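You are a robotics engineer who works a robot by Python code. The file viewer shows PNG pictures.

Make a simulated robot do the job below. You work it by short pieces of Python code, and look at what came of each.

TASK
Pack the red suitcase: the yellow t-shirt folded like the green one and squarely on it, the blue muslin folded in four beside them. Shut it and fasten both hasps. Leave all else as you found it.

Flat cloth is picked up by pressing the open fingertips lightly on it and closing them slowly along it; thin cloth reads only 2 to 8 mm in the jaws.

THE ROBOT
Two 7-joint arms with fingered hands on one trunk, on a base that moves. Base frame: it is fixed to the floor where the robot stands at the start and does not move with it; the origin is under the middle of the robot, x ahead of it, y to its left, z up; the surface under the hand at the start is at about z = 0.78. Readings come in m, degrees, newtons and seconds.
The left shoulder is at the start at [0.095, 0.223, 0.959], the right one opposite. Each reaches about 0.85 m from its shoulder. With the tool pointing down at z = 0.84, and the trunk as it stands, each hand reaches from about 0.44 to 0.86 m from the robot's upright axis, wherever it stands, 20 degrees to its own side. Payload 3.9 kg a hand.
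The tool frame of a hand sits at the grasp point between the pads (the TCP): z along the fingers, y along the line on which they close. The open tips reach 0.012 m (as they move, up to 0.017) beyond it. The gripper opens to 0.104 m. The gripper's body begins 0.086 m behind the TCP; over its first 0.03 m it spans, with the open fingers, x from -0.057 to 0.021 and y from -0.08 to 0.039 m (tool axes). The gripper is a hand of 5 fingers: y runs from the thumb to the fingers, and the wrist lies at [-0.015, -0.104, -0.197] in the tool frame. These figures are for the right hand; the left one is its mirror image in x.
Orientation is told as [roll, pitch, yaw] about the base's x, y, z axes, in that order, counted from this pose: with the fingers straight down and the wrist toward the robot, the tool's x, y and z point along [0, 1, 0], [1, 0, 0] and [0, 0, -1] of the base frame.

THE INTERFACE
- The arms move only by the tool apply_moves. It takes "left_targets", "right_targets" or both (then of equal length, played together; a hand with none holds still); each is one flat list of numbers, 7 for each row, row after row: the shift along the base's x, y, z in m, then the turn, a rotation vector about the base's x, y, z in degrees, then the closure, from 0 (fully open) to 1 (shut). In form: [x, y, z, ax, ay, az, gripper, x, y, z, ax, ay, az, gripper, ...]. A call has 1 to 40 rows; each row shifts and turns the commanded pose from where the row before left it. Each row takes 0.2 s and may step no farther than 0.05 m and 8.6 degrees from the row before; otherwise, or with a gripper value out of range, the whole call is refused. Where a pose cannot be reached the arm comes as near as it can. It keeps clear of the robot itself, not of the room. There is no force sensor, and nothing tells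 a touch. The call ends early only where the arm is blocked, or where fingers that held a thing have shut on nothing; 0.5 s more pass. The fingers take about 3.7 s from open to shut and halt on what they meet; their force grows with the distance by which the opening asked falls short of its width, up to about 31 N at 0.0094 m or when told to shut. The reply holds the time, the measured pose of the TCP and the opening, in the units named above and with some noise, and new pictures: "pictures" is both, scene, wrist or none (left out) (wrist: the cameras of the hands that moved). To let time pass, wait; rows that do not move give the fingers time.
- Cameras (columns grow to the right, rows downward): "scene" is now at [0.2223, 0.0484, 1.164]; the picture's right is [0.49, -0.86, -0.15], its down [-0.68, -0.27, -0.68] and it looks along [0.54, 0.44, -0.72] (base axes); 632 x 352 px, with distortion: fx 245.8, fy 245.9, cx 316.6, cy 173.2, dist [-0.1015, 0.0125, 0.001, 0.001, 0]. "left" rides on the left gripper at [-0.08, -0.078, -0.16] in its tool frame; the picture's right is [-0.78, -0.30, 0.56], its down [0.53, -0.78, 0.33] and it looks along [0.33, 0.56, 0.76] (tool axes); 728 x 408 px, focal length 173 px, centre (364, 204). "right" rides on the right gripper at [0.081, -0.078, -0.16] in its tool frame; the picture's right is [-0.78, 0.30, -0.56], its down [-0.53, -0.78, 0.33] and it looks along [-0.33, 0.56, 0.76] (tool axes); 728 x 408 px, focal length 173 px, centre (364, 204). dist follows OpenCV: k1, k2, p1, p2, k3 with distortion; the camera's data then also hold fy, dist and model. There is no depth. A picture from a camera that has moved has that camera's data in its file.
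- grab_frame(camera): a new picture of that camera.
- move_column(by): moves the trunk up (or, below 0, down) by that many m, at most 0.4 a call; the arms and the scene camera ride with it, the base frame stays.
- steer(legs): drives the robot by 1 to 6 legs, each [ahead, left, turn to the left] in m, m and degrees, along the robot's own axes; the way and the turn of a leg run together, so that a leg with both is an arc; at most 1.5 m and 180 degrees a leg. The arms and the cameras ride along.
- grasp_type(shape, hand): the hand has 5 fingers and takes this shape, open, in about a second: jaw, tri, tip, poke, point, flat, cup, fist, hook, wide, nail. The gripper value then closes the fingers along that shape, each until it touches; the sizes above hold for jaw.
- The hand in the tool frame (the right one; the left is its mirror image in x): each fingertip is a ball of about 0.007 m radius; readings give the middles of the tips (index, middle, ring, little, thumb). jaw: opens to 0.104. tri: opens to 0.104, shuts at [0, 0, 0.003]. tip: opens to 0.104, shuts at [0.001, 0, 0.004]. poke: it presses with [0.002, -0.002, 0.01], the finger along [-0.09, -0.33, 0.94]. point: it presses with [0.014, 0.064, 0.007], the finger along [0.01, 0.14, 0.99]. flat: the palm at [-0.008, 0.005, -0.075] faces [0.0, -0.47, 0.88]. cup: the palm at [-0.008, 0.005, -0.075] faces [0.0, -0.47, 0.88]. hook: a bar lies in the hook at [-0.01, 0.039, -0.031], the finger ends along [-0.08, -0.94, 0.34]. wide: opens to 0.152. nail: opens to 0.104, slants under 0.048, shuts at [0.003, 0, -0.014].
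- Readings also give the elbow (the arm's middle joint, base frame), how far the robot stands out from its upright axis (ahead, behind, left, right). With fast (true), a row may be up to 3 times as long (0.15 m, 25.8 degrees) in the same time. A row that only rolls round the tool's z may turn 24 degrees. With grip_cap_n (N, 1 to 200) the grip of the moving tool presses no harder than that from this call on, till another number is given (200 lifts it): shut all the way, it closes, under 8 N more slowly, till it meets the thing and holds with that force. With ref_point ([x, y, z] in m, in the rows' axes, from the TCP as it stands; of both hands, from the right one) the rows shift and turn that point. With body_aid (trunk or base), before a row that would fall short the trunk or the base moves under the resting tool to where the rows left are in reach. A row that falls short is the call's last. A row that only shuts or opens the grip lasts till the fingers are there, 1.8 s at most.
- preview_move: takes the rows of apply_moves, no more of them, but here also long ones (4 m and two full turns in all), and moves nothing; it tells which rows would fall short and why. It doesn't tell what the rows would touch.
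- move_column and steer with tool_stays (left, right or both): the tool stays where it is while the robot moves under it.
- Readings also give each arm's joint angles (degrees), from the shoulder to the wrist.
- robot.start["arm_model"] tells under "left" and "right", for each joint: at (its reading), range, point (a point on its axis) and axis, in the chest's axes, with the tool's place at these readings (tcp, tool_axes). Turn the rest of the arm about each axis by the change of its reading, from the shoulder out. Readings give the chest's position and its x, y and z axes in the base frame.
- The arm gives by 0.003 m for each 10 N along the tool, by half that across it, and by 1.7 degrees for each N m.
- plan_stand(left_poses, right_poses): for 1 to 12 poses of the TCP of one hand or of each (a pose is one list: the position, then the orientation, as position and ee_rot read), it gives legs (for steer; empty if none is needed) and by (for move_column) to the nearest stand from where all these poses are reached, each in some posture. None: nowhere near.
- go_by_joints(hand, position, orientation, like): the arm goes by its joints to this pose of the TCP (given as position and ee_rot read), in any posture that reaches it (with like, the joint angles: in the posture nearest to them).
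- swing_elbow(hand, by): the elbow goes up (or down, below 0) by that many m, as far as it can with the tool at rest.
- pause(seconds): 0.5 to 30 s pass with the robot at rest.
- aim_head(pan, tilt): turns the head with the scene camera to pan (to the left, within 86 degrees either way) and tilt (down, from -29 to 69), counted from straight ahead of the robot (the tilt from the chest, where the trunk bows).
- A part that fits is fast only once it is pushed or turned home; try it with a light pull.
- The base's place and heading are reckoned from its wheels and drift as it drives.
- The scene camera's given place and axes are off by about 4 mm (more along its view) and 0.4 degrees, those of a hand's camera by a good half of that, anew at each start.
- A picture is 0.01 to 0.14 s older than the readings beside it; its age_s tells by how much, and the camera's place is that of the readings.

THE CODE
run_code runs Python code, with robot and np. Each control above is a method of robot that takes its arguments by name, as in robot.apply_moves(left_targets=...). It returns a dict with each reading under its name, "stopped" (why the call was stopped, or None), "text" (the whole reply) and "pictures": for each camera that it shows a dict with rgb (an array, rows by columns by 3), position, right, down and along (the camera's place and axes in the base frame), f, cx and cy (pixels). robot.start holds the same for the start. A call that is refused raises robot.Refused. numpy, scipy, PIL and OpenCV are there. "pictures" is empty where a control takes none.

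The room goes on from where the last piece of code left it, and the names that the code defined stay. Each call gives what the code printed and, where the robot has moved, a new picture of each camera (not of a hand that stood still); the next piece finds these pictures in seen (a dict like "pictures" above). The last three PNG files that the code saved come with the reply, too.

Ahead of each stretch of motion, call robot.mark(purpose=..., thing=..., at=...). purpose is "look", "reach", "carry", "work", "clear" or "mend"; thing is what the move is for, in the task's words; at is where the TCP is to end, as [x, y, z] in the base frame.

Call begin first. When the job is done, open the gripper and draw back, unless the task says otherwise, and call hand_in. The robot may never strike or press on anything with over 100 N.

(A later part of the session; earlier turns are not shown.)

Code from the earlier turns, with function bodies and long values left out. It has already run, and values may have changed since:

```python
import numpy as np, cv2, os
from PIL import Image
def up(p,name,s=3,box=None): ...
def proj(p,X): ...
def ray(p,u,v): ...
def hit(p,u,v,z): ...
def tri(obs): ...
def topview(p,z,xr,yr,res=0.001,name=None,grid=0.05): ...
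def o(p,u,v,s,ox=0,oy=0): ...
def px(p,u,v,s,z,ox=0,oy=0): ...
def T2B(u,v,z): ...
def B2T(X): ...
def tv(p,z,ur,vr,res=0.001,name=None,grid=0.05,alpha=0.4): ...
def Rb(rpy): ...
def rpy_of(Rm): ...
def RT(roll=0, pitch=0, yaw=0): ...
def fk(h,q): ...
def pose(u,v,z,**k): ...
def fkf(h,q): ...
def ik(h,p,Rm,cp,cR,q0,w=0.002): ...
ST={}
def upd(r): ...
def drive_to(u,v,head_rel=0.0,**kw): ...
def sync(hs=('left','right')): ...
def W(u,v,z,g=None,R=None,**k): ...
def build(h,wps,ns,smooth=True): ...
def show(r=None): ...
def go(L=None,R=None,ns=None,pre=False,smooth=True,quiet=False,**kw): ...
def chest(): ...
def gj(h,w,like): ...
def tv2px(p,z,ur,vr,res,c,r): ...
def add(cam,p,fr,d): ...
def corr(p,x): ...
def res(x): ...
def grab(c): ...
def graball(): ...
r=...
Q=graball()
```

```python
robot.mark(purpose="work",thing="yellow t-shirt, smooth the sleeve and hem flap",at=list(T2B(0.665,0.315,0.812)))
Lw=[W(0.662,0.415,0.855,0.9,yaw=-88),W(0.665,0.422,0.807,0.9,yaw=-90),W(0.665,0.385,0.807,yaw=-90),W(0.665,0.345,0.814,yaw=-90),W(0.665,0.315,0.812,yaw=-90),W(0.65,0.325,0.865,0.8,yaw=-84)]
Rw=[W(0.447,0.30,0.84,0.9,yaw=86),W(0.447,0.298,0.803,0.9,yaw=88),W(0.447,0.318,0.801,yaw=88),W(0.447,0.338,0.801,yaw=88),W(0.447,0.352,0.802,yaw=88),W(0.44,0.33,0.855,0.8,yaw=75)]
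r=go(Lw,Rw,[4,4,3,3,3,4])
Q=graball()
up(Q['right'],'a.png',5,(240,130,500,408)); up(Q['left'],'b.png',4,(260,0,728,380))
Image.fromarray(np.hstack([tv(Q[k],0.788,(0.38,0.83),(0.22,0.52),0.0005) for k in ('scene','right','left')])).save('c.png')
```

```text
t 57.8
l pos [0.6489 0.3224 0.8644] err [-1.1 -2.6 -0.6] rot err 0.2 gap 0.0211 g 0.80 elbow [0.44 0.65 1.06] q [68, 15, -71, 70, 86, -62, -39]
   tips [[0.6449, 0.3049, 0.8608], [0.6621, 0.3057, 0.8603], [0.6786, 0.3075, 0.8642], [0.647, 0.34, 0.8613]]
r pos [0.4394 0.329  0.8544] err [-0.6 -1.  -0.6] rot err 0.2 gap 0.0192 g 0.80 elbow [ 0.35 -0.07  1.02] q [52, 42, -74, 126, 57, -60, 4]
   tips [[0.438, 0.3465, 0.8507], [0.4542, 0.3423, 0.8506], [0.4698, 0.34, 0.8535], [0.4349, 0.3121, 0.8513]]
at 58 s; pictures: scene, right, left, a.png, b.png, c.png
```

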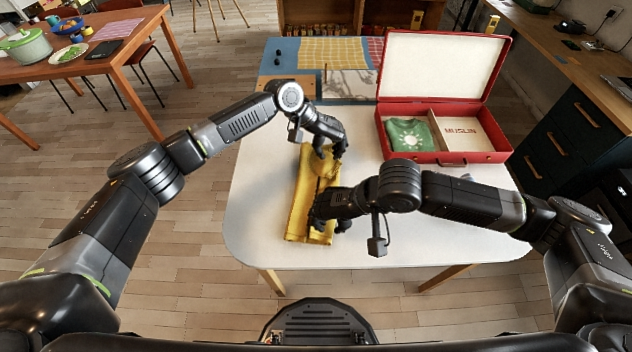

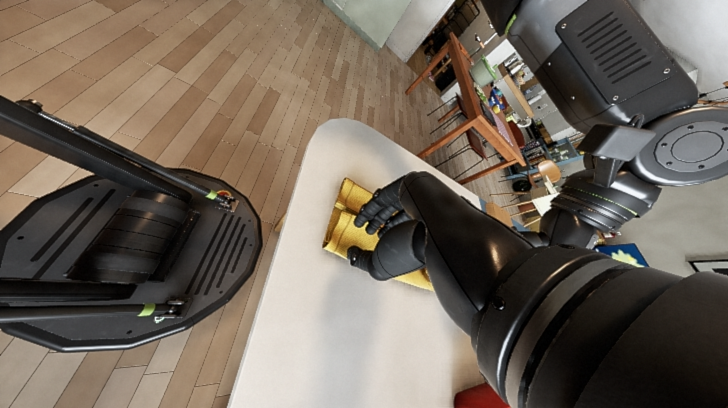

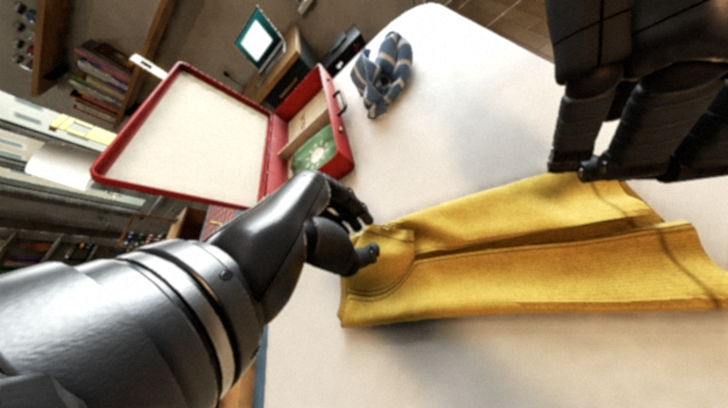

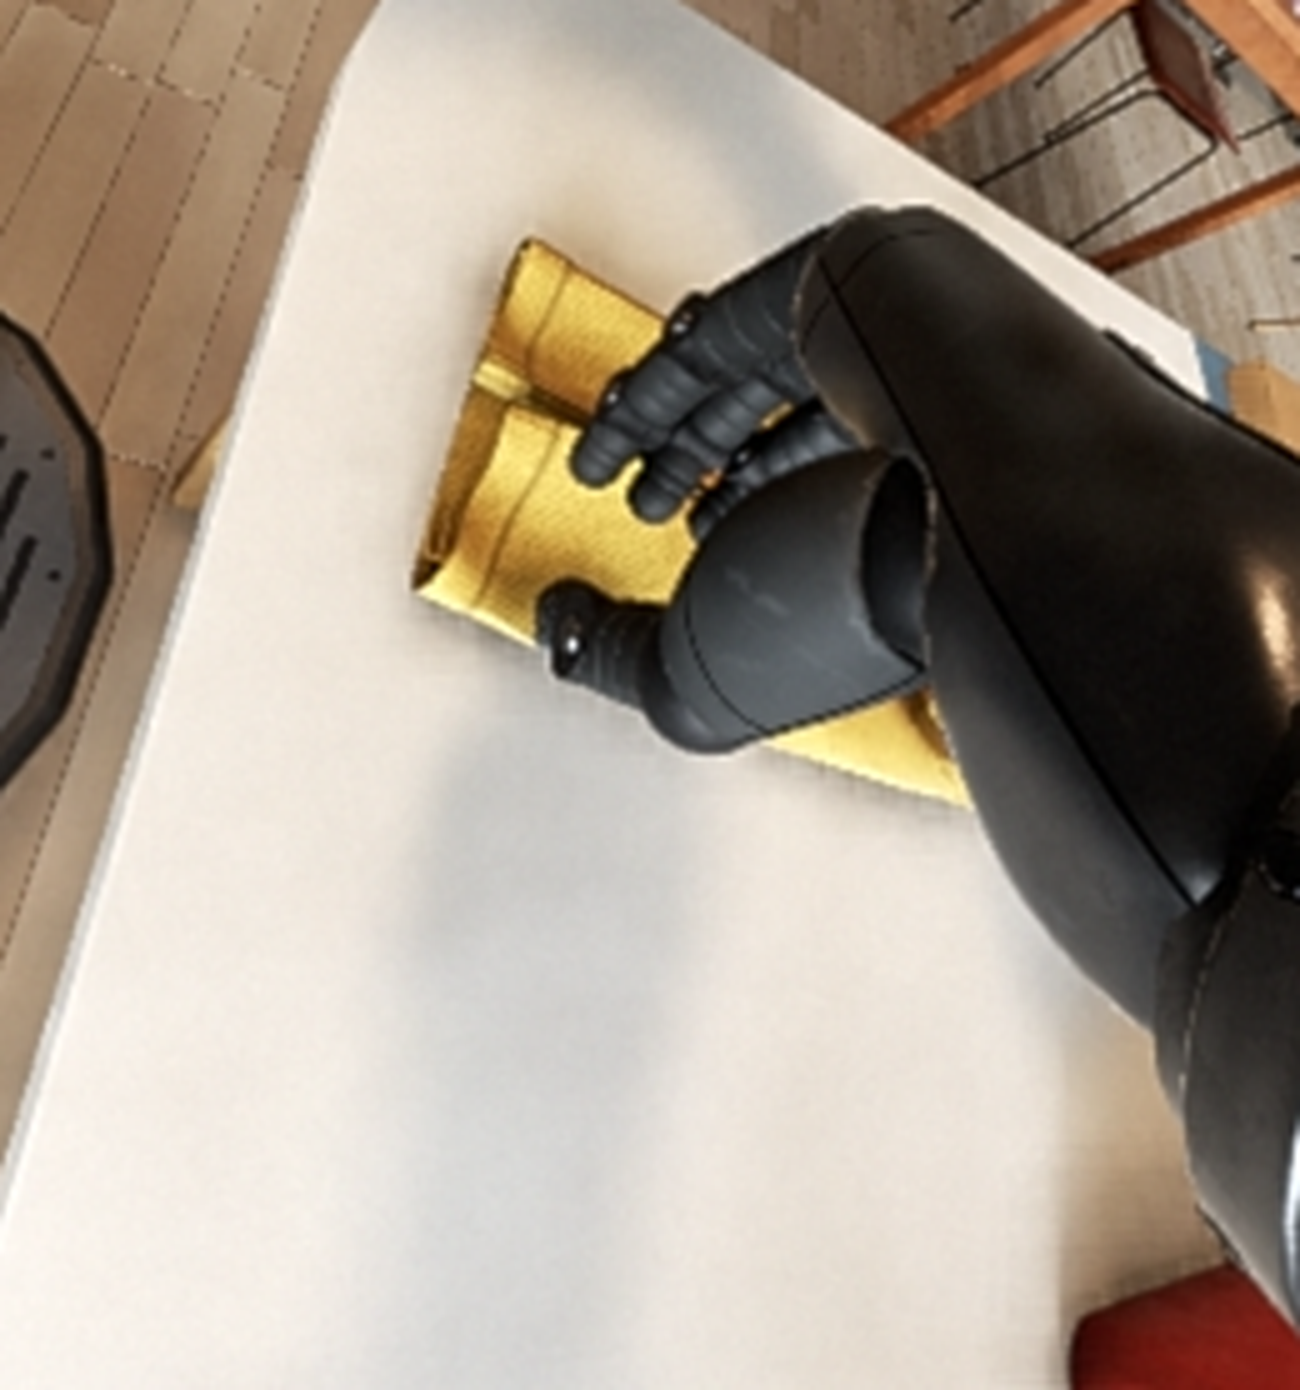

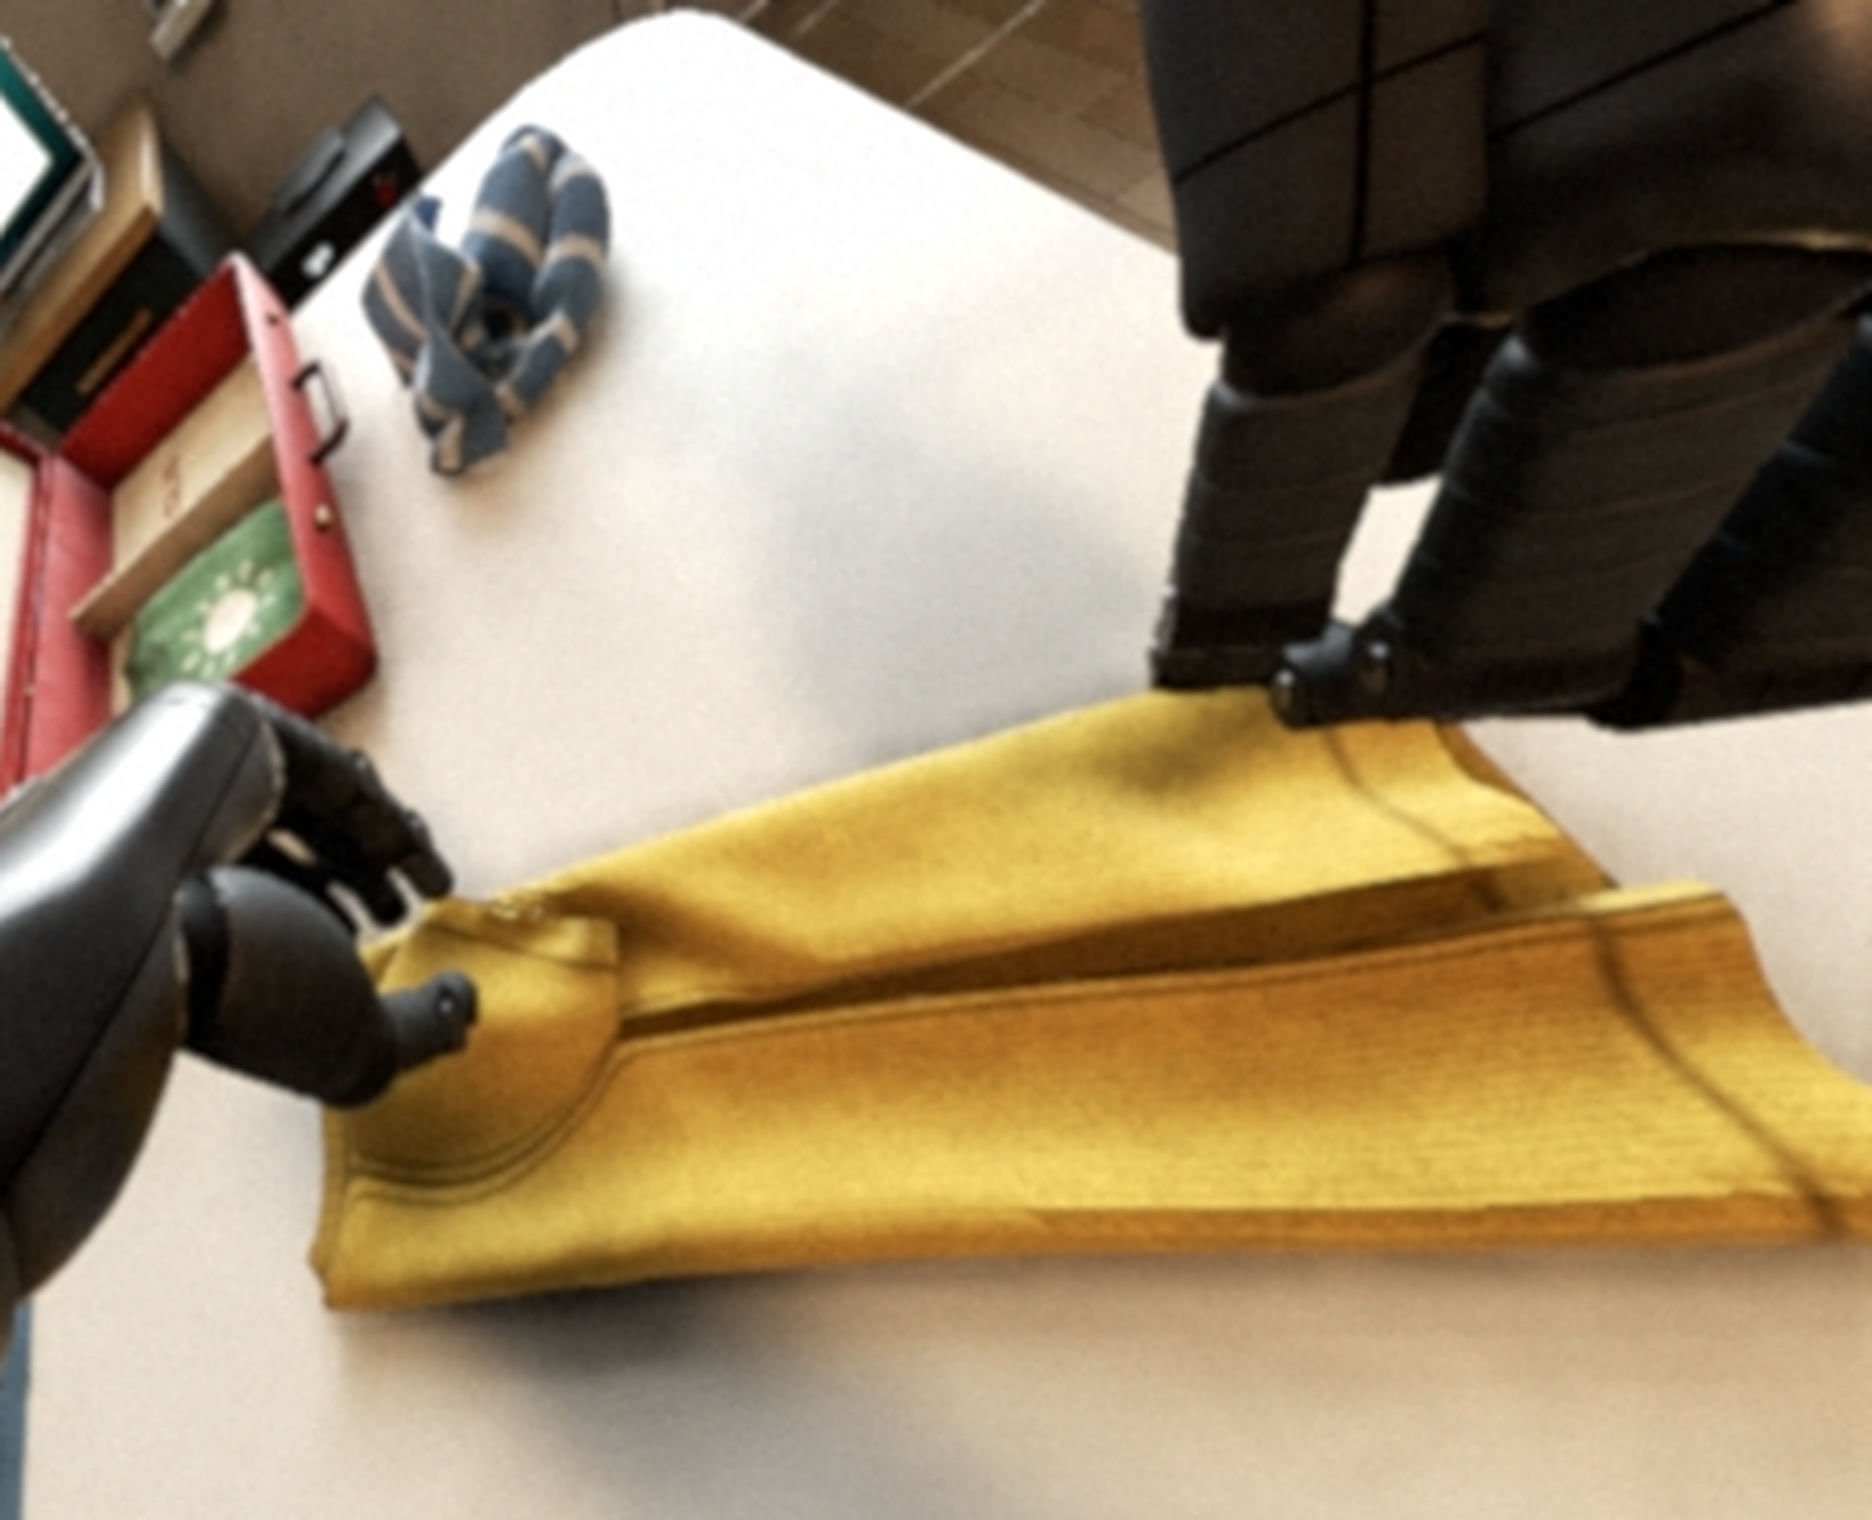

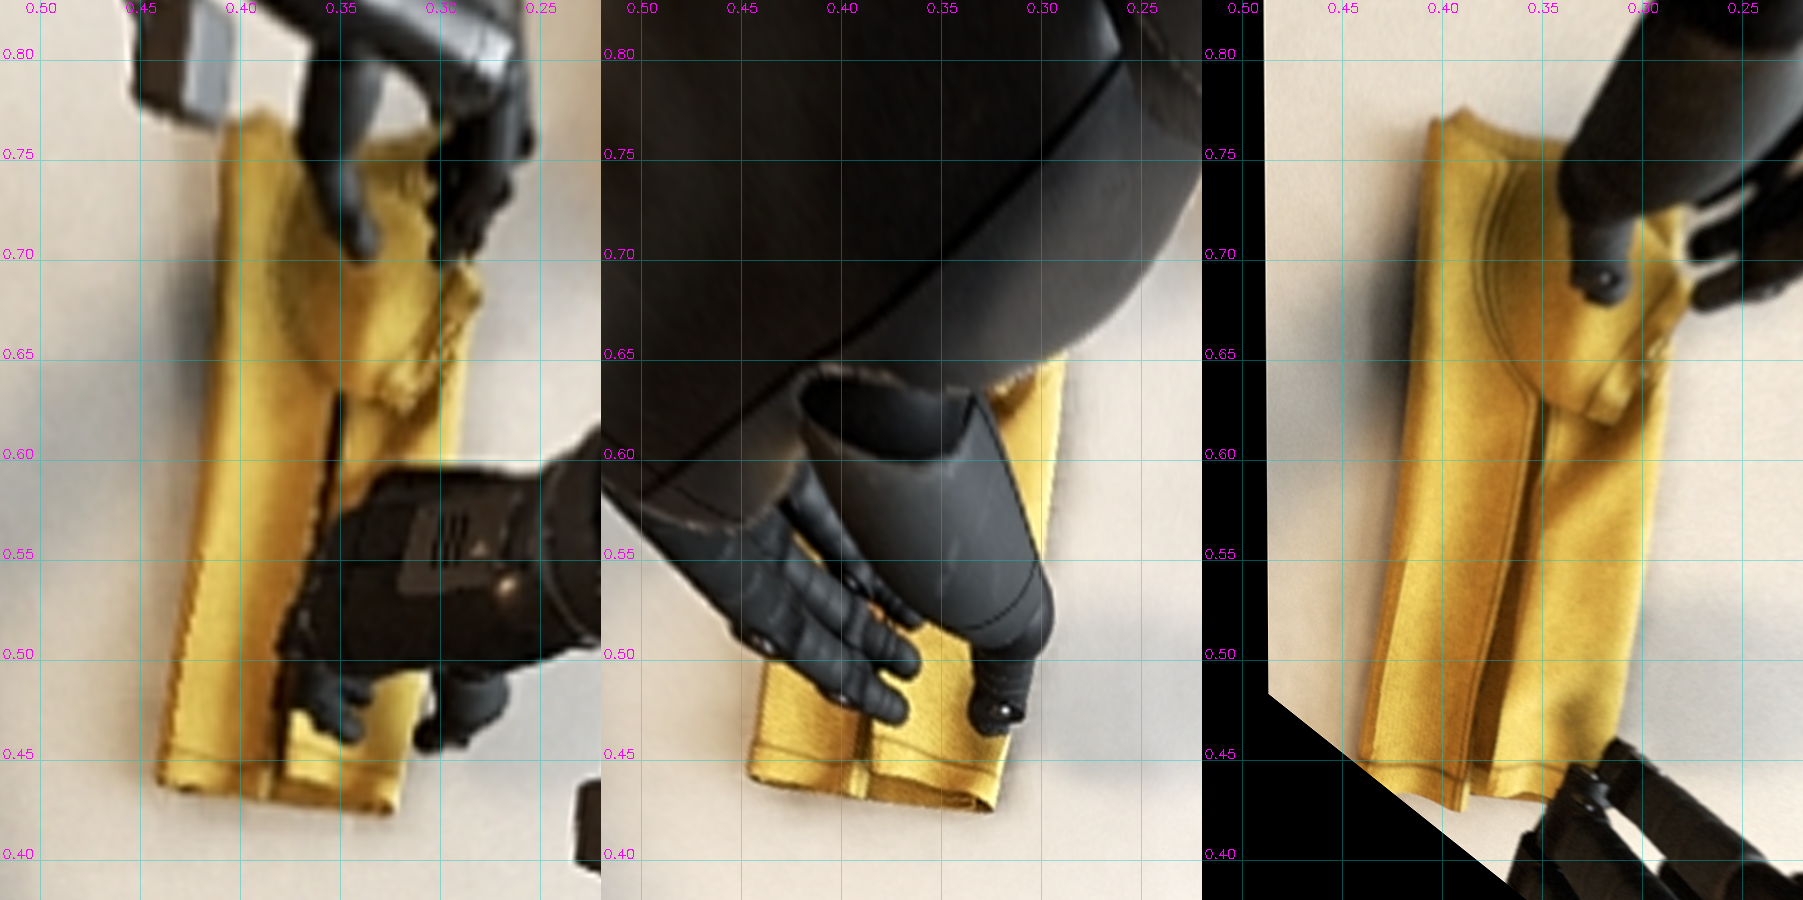

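```python
Lw=[W(0.64,0.42,0.90,0.7,yaw=-80),W(0.62,0.60,0.90,0.7,yaw=-70)]
Rw=[W(0.44,0.355,0.85,0.78,yaw=35,pitch=-4),W(0.441,0.387,0.825,0.77,yaw=-6,pitch=-8)]
r=go(Lw,Rw,[6,6],pre=True)
Rw2=Rw+[W(0.441,0.387,0.795),W(0.48,0.382,0.86,yaw=-6,pitch=-4),W(0.58,0.37,0.915,yaw=-6,pitch=6),W(0.68,0.359,0.885,yaw=-6,pitch=16),W(0.73,0.353,0.828,yaw=-6,pitch=22)]
r=go(None,Rw2,[6,6,2,4,5,5,4],pre=True)
```

```text
left rows 12 max step 0.036 m 1.7 deg
right rows 12 max step 0.008 m 6.9 deg
every row is in reach
left fingertips at the last pose, as now bent (base frame): [[0.417, 0.739, 0.896], [0.431, 0.749, 0.896], [0.445, 0.759, 0.9], [0.457, 0.766, 0.912], [0.4, 0.771, 0.897]]
right fingertips at the last pose, as now bent (base frame): [[0.32, 0.51, 0.823], [0.324, 0.493, 0.823], [0.328, 0.478, 0.825], [0.331, 0.462, 0.838], [0.288, 0.497, 0.819]]
right rows 32 max step 0.025 m 6.9 deg
right hand would fall short: row 26, 27, 28, 29, 30, 31, 32 (row 26: the arm would meet the other arm; short by 0.01 m and 1.0 degrees; the last pose is in reach with the trunk moved by -0.1 m; with body_aid the robot looks for a place from which the rows are in reach)
right fingertips at the last pose, as now bent (base frame): [[0.603, 0.563, 0.817], [0.607, 0.547, 0.818], [0.612, 0.532, 0.821], [0.622, 0.518, 0.833], [0.573, 0.551, 0.831]]
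at 58 s; pictures: scene
```

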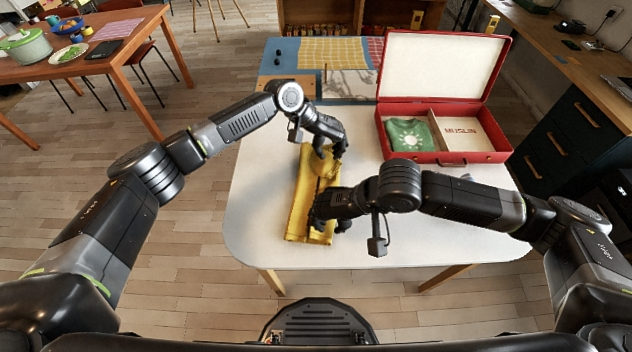

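```python
robot.mark(purpose="reach",thing="yellow t-shirt, hem",at=list(T2B(0.441,0.387,0.795)))
r=go(Lw,Rw,[6,6])
Q=graball()
Image.fromarray(np.hstack([tv(Q[k],0.788,(0.38,0.83),(0.22,0.52),0.0005) for k in ('scene','right','left')])).save('c.png')
for pe in (22,12):
    r=go(None,[W(0.441,0.387,0.795),W(0.48,0.382,0.86,yaw=-6,pitch=-4),W(0.58,0.37,0.915,yaw=-6,pitch=pe*.3),W(0.68,0.359,0.885,yaw=-6,pitch=pe*.7),W(0.73,0.353,0.828,yaw=-6,pitch=pe)],[2,4,5,5,4],pre=True)
```

```text
t 61.4
l pos [0.6194 0.5988 0.8999] err [-0.6 -1.2 -0.1] rot err 0.0 gap 0.0321 g 0.70 elbow [0.33 0.84 1.09] q [62, 55, -62, 91, 98, -64, -44]
   tips [[0.6211, 0.5752, 0.8964], [0.6372, 0.5811, 0.8958], [0.6539, 0.5864, 0.8989], [0.6119, 0.6199, 0.8972]]
r pos [0.4406 0.3862 0.8247] err [-0.4 -0.8 -0.3] rot err 0.4 gap 0.0229 g 0.77 elbow [0.3 0.1 0.9] q [29, 10, -78, 122, -17, -111, 77]
   tips [[0.4604, 0.391, 0.8233], [0.4586, 0.3742, 0.8234], [0.4573, 0.3572, 0.8258], [0.4214, 0.3883, 0.8191]]
right rows 20 max step 0.025 m 2.1 deg
every row is in reach
right fingertips at the last pose, as now bent (base frame): [[0.605, 0.564, 0.816], [0.608, 0.547, 0.817], [0.614, 0.532, 0.82], [0.622, 0.519, 0.832], [0.571, 0.551, 0.832]]
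right rows 20 max step 0.025 m 1.5 deg
every row is in reach
right fingertips at the last pose, as now bent (base frame): [[0.606, 0.564, 0.819], [0.61, 0.548, 0.82], [0.615, 0.532, 0.823], [0.621, 0.519, 0.836], [0.571, 0.551, 0.829]]
at 61 s; pictures: scene, right, left, c.png
```

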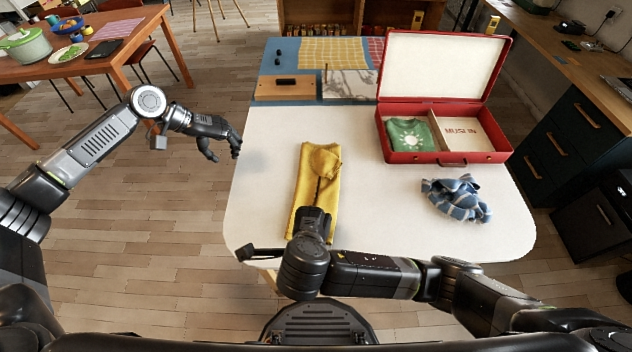

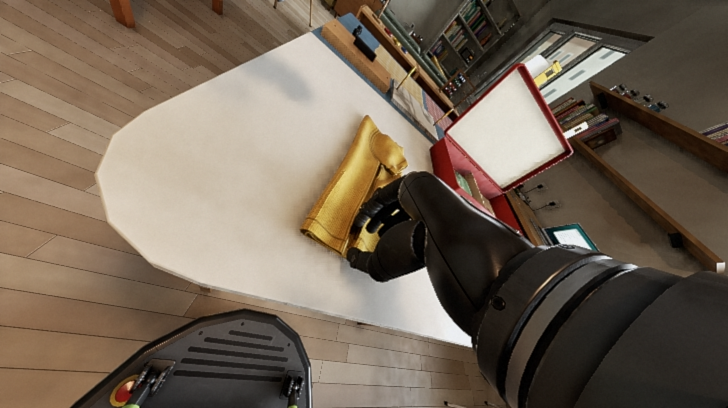

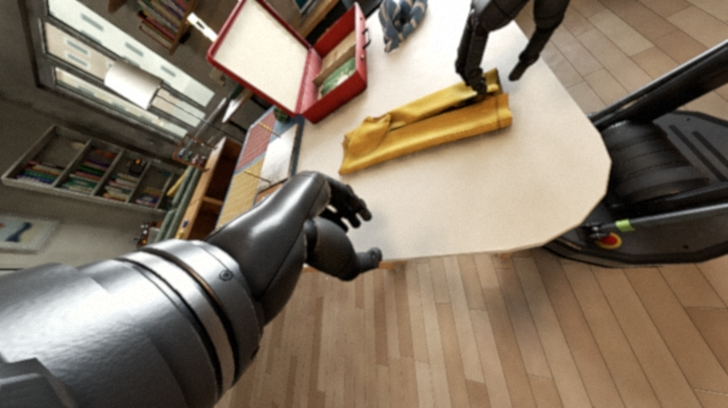

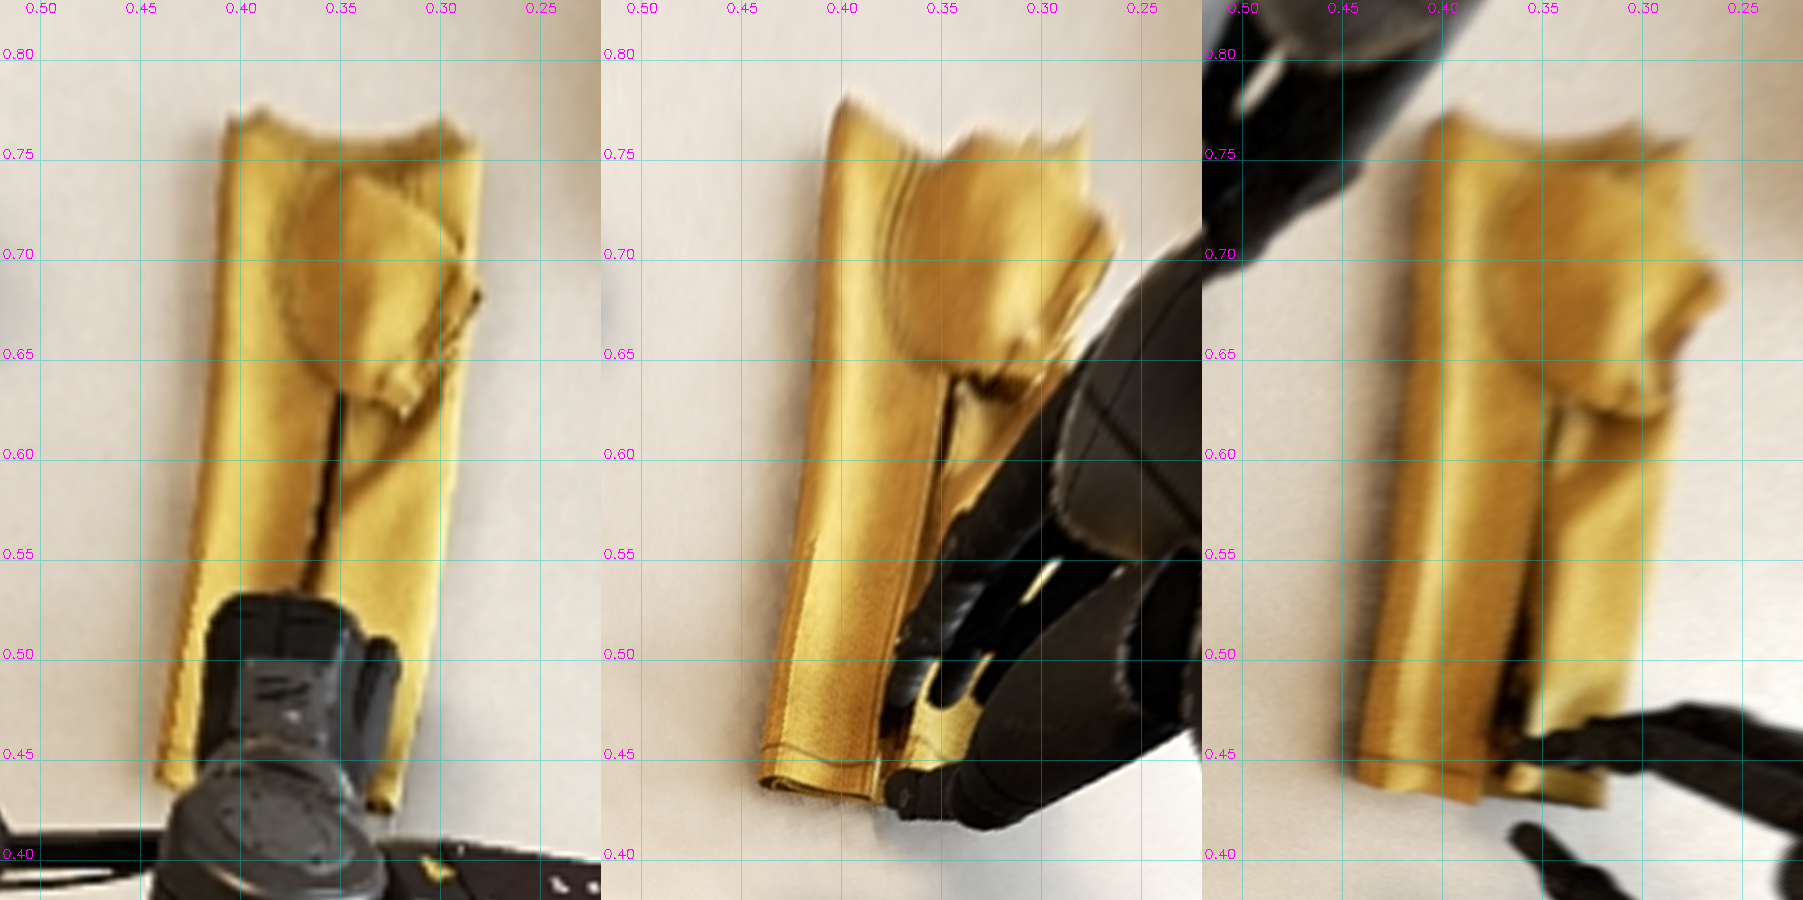

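```python
r=go(None,[W(0.443,0.384,0.802,0.74,yaw=-6,pitch=-6),W(0.443,0.384,0.7925),W(0.443,0.384,0.792)],[3,2,1],grip_cap_n=8)
r=go(None,[W(0.454,0.383,0.7915,1.0,yaw=-6,pitch=-4),W(0.454,0.383,0.792,1.0)],[8,2],grip_cap_n=8)
if ST['right_finger_gap']>0.003:
    robot.mark(purpose="work",thing="yellow t-shirt, fold hem up to the collar",at=list(T2B(0.73,0.353,0.828)))
    r=go(None,[W(0.475,0.381,0.85,yaw=-6,pitch=-2),W(0.58,0.369,0.915,yaw=-6,pitch=7)],[4,7])
Q=graball()
up(Q['left'],'b.png',5,(280,0,600,220))
Image.fromarray(np.hstack([tv(Q[k],0.788,(0.38,0.83),(0.22,0.52),0.0005) for k in ('scene','right','left')])).save('c.png')
```

```text
t 62.9
l pos [0.6189 0.5988 0.9002] err [-1.1 -1.2  0.2] rot err 0.0 gap 0.0321 g 0.70 elbow [0.33 0.84 1.09] q [62, 55, -62, 91, 98, -64, -44]
   tips [[0.6206, 0.5752, 0.8967], [0.6366, 0.5811, 0.8961], [0.6534, 0.5863, 0.8992], [0.6113, 0.6199, 0.8975]]
r pos [0.4429 0.384  0.7944] err [-0.1 -0.   2.4] rot err 0.3 gap 0.027 g 0.74 elbow [0.29 0.09 0.89] q [27, 12, -77, 118, -16, -105, 78]
   tips [[0.464, 0.3875, 0.7922], [0.4616, 0.3702, 0.7925], [0.4609, 0.3551, 0.7951], [0.4221, 0.3854, 0.7895]]
t 65.3
l pos [0.6191 0.5988 0.9   ] err [-0.9 -1.2  0. ] rot err 0.0 gap 0.0321 g 0.70 elbow [0.33 0.84 1.09] q [62, 55, -62, 91, 98, -64, -44]
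   tips [[0.6208, 0.5752, 0.8965], [0.6369, 0.5811, 0.8959], [0.6536, 0.5864, 0.899], [0.6116, 0.6199, 0.8973]]
r pos [0.4546 0.3829 0.7932] err [ 0.6 -0.1  1.2] rot err 0.4 gap 0.012 g 1.00 elbow [0.29 0.09 0.89] q [28, 11, -75, 116, -13, -105, 76]
   tips [[0.4637, 0.3876, 0.792], [0.4647, 0.3718, 0.7912], [0.4605, 0.3549, 0.7937], [0.4487, 0.385, 0.793]]
t 68.2
l pos [0.6196 0.5989 0.8998] err [-0.4 -1.1 -0.2] rot err 0.0 gap 0.0321 g 0.70 elbow [0.33 0.84 1.09] q [62, 55, -62, 91, 98, -64, -44]
   tips [[0.6213, 0.5753, 0.8963], [0.6373, 0.5812, 0.8957], [0.654, 0.5864, 0.8988], [0.612, 0.62, 0.8971]]
r pos [0.5802 0.3692 0.9139] err [ 0.2  0.2 -1.1] rot err 0.3 gap 0.0048 g 1.00 elbow [0.41 0.11 0.99] q [54, 8, -58, 103, 22, -110, 67]
   tips [[0.5882, 0.3742, 0.9097], [0.5858, 0.3587, 0.9101], [0.5805, 0.343, 0.9144], [0.5755, 0.3699, 0.9132]]
at 68 s; pictures: scene, right, b.png, c.png
```

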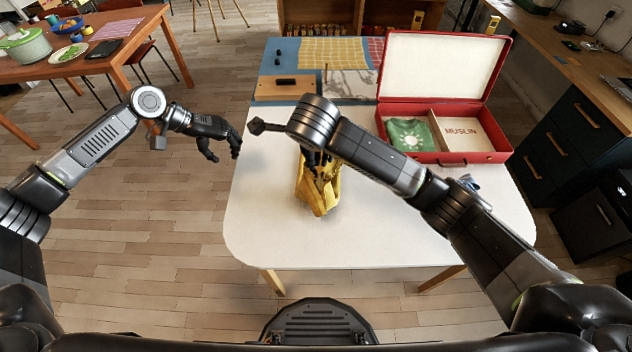

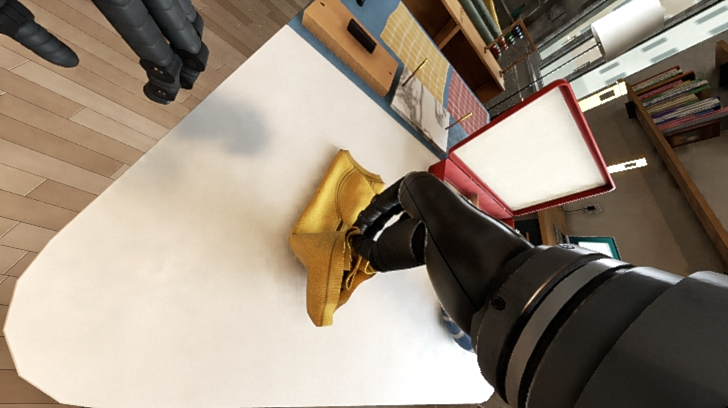

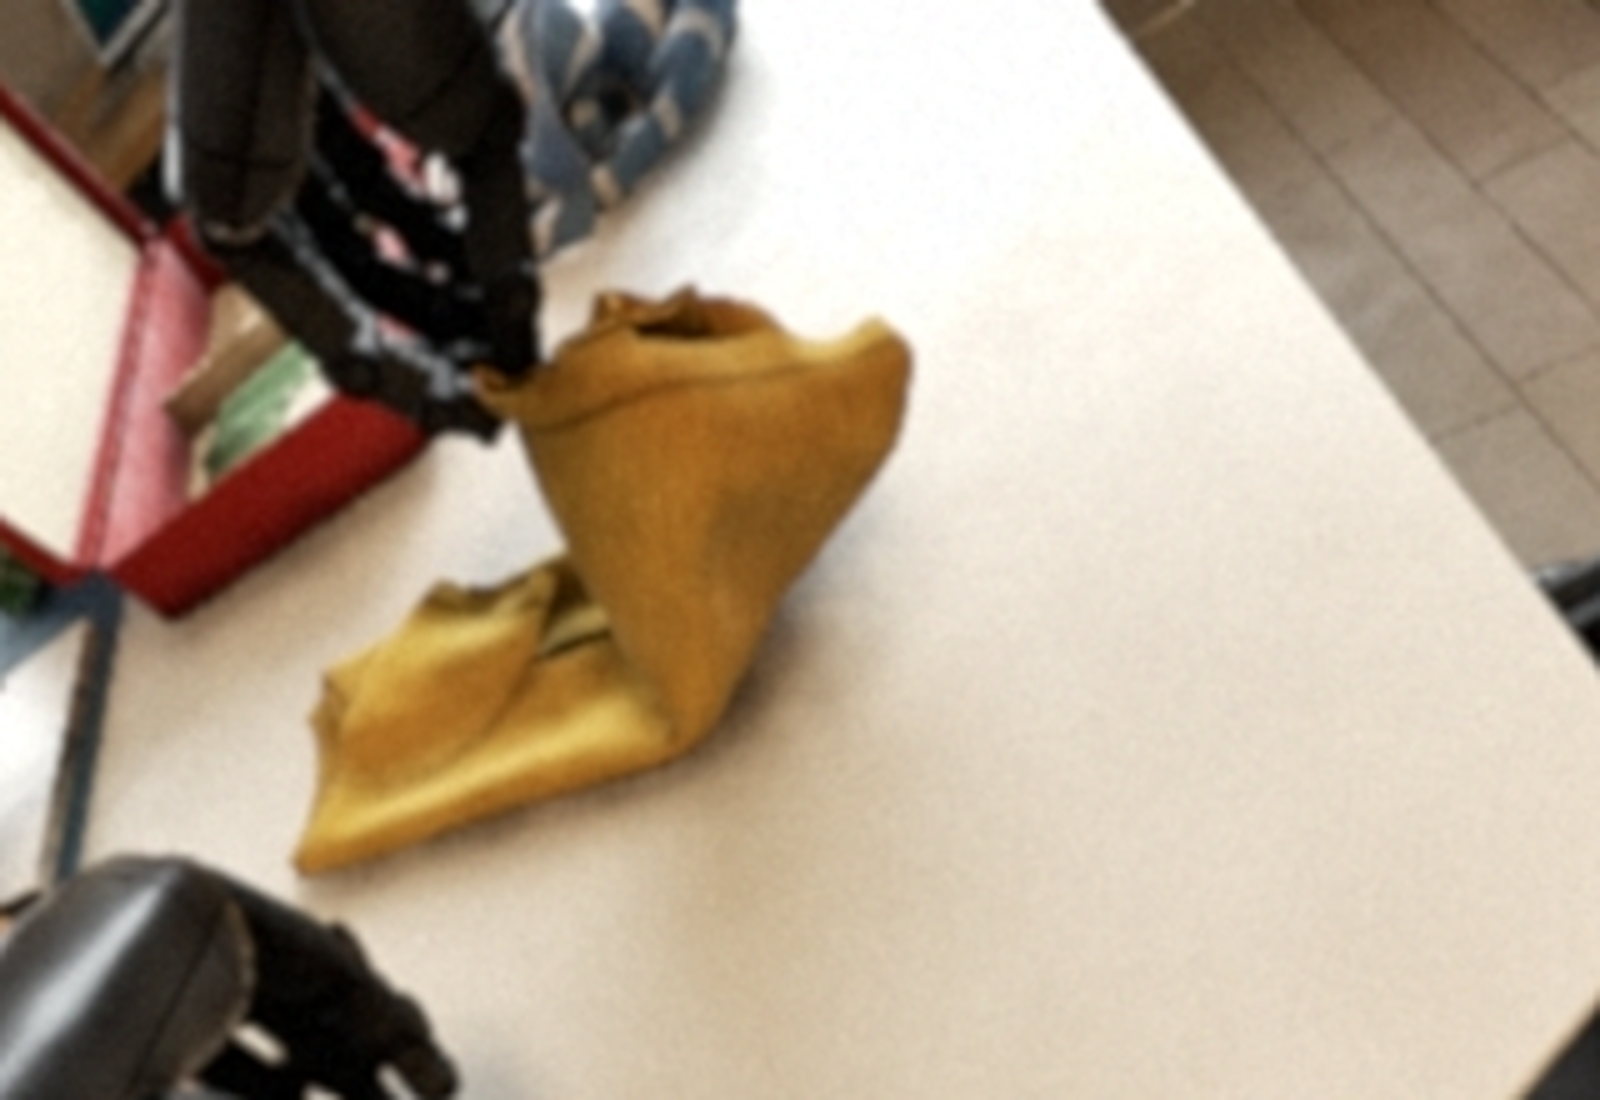

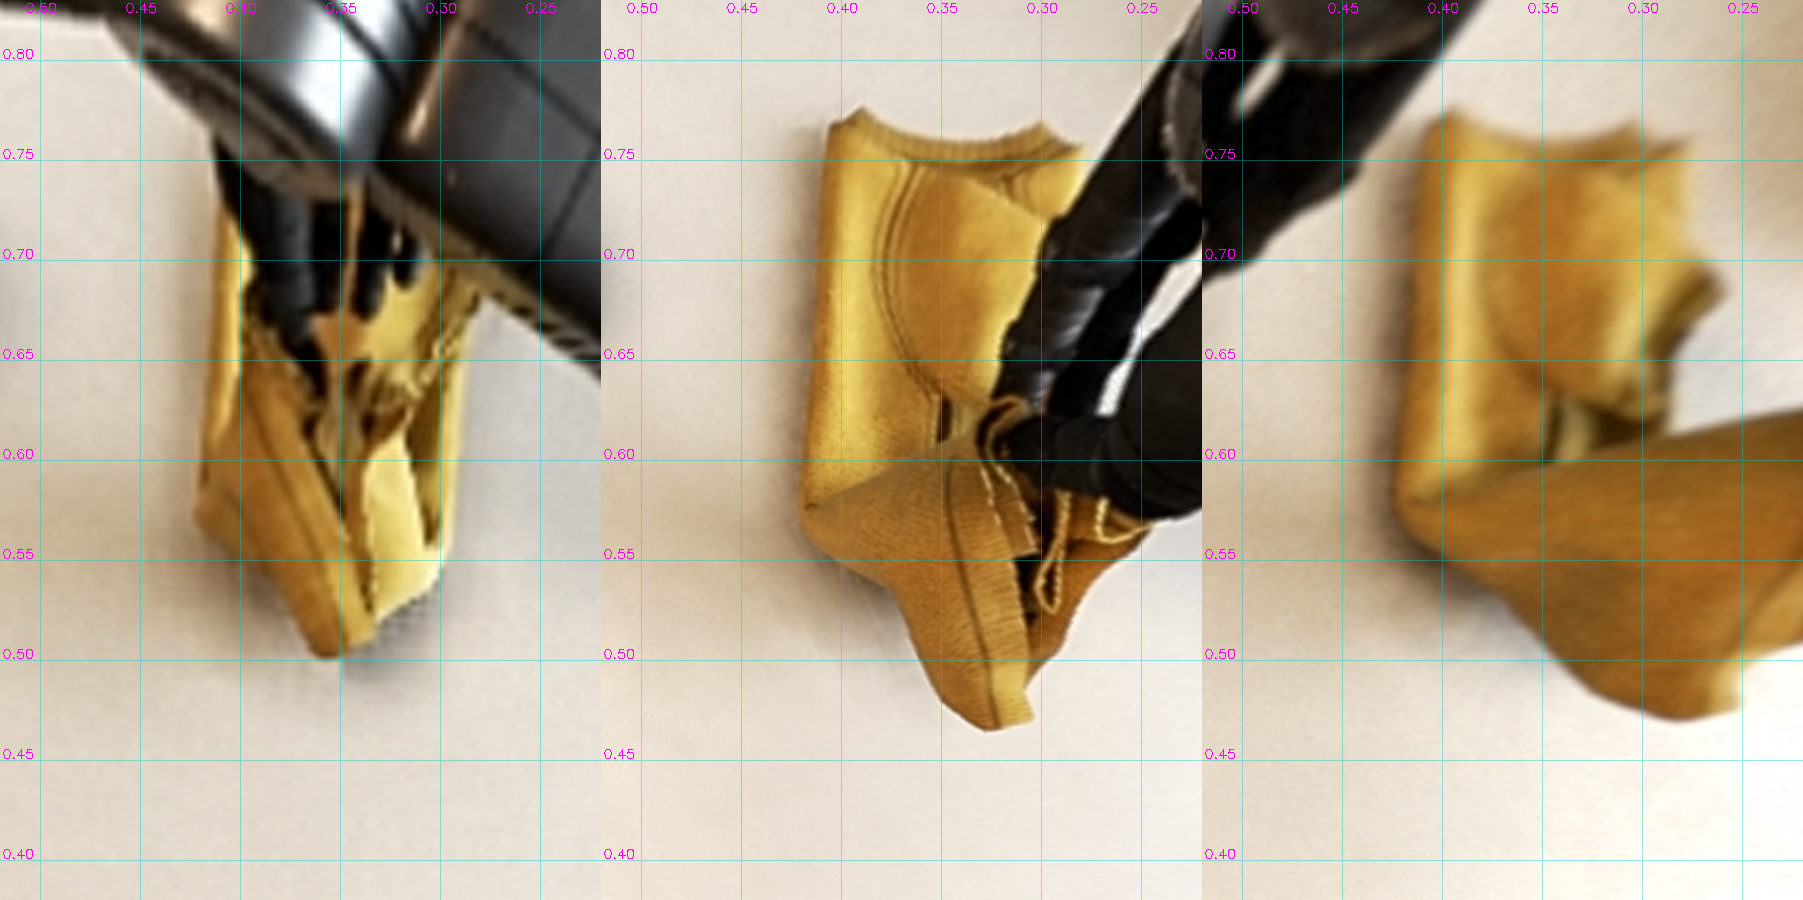

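```python
up(Q['right'],'a.png',7,(270,130,440,340)); up(Q['scene'],'b.png',10,(275,130,365,230))
```

```text
at 68 s; pictures: a.png, b.png
```

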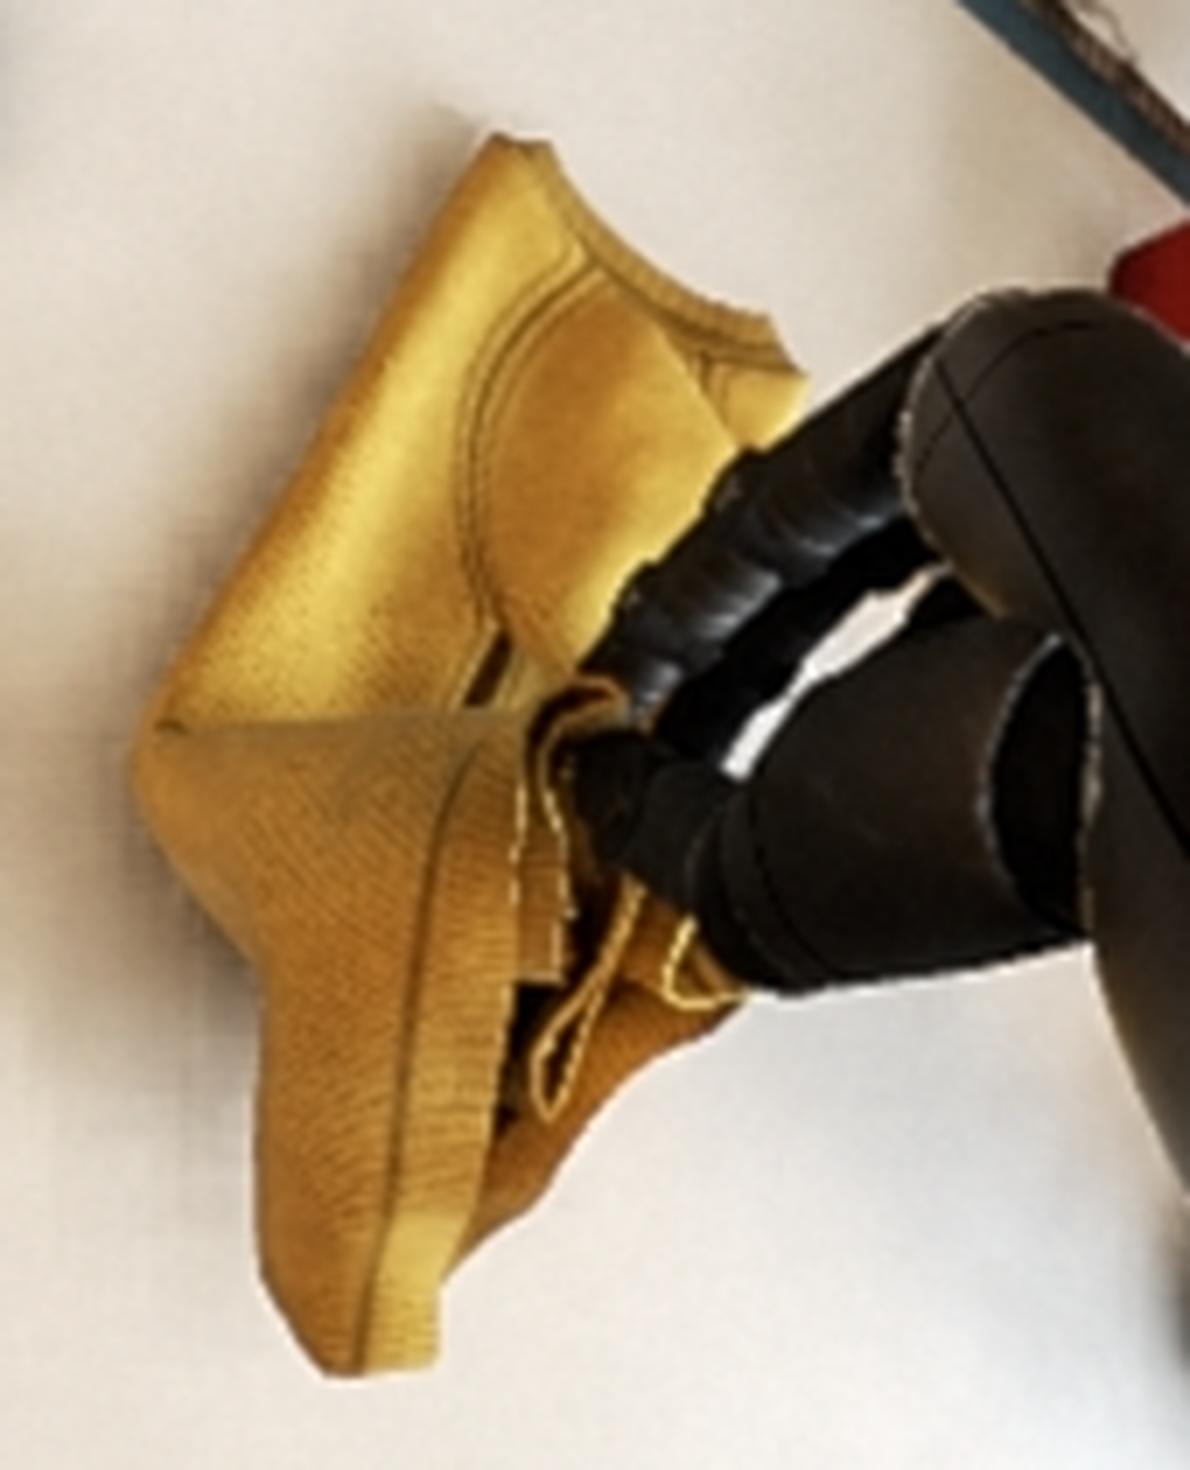

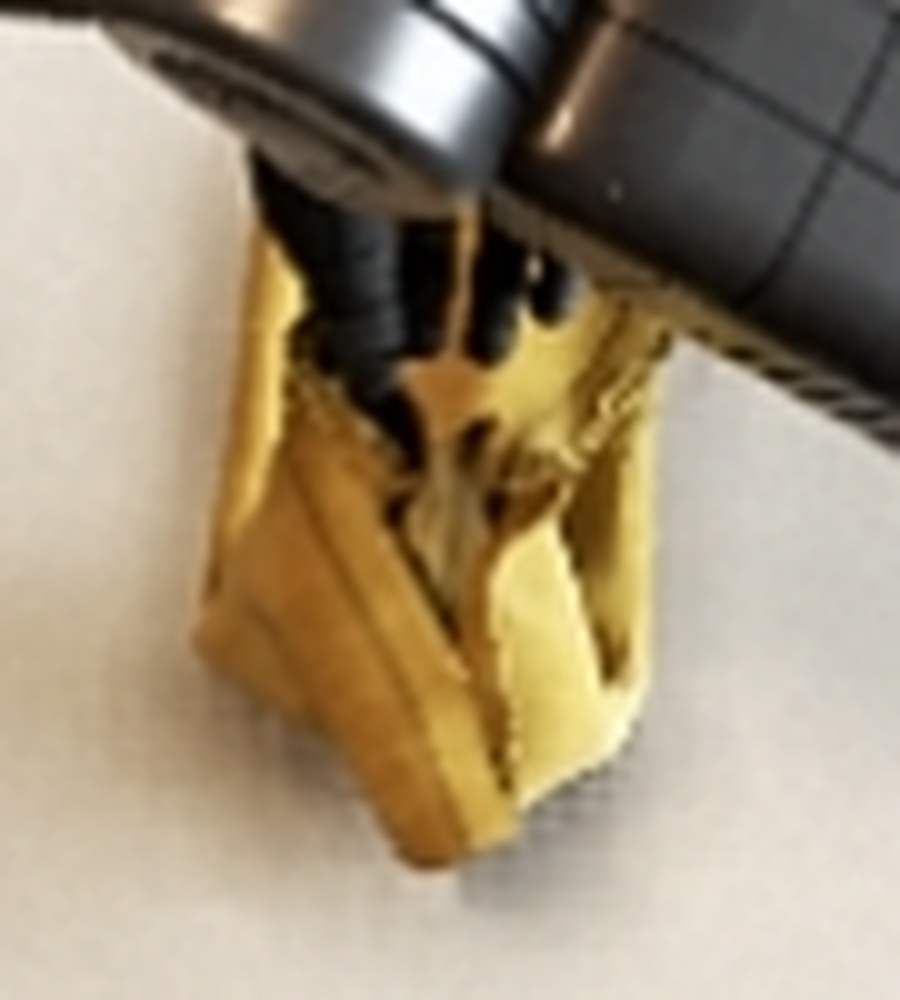

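```python
robot.mark(purpose="mend",thing="yellow t-shirt, lay the hem back",at=list(T2B(0.454,0.39,0.805)))
r=go(None,[W(0.50,0.40,0.885,yaw=2,pitch=0),W(0.452,0.435,0.84,yaw=15,pitch=-2)],[5,5])
Q=graball()
up(Q['left'],'b.png',5,(280,0,600,220)); up(Q['right'],'a.png',6,(250,130,450,350))
Image.fromarray(np.hstack([tv(Q[k],0.788,(0.38,0.83),(0.22,0.52),0.0005) for k in ('scene','right','left')])).save('c.png')
```

```text
t 71.2
l pos [0.6199 0.5988 0.8997] err [-0.1 -1.2 -0.3] rot err 0.1 gap 0.0321 g 0.70 elbow [0.33 0.84 1.09] q [62, 55, -62, 91, 98, -64, -44]
   tips [[0.6215, 0.5752, 0.8962], [0.6376, 0.5811, 0.8956], [0.6543, 0.5863, 0.8987], [0.6123, 0.6199, 0.897]]
r pos [0.4524 0.4348 0.8393] err [ 0.4 -0.2 -0.7] rot err 0.4 gap 0.0048 g 1.00 elbow [0.41 0.1  0.99] q [55, 10, -90, 118, 15, -99, 82]
   tips [[0.4586, 0.4424, 0.8363], [0.4618, 0.4271, 0.8365], [0.4619, 0.4103, 0.8402], [0.4479, 0.4338, 0.8379]]
at 71 s; pictures: scene, right, b.png, a.png, c.png
```

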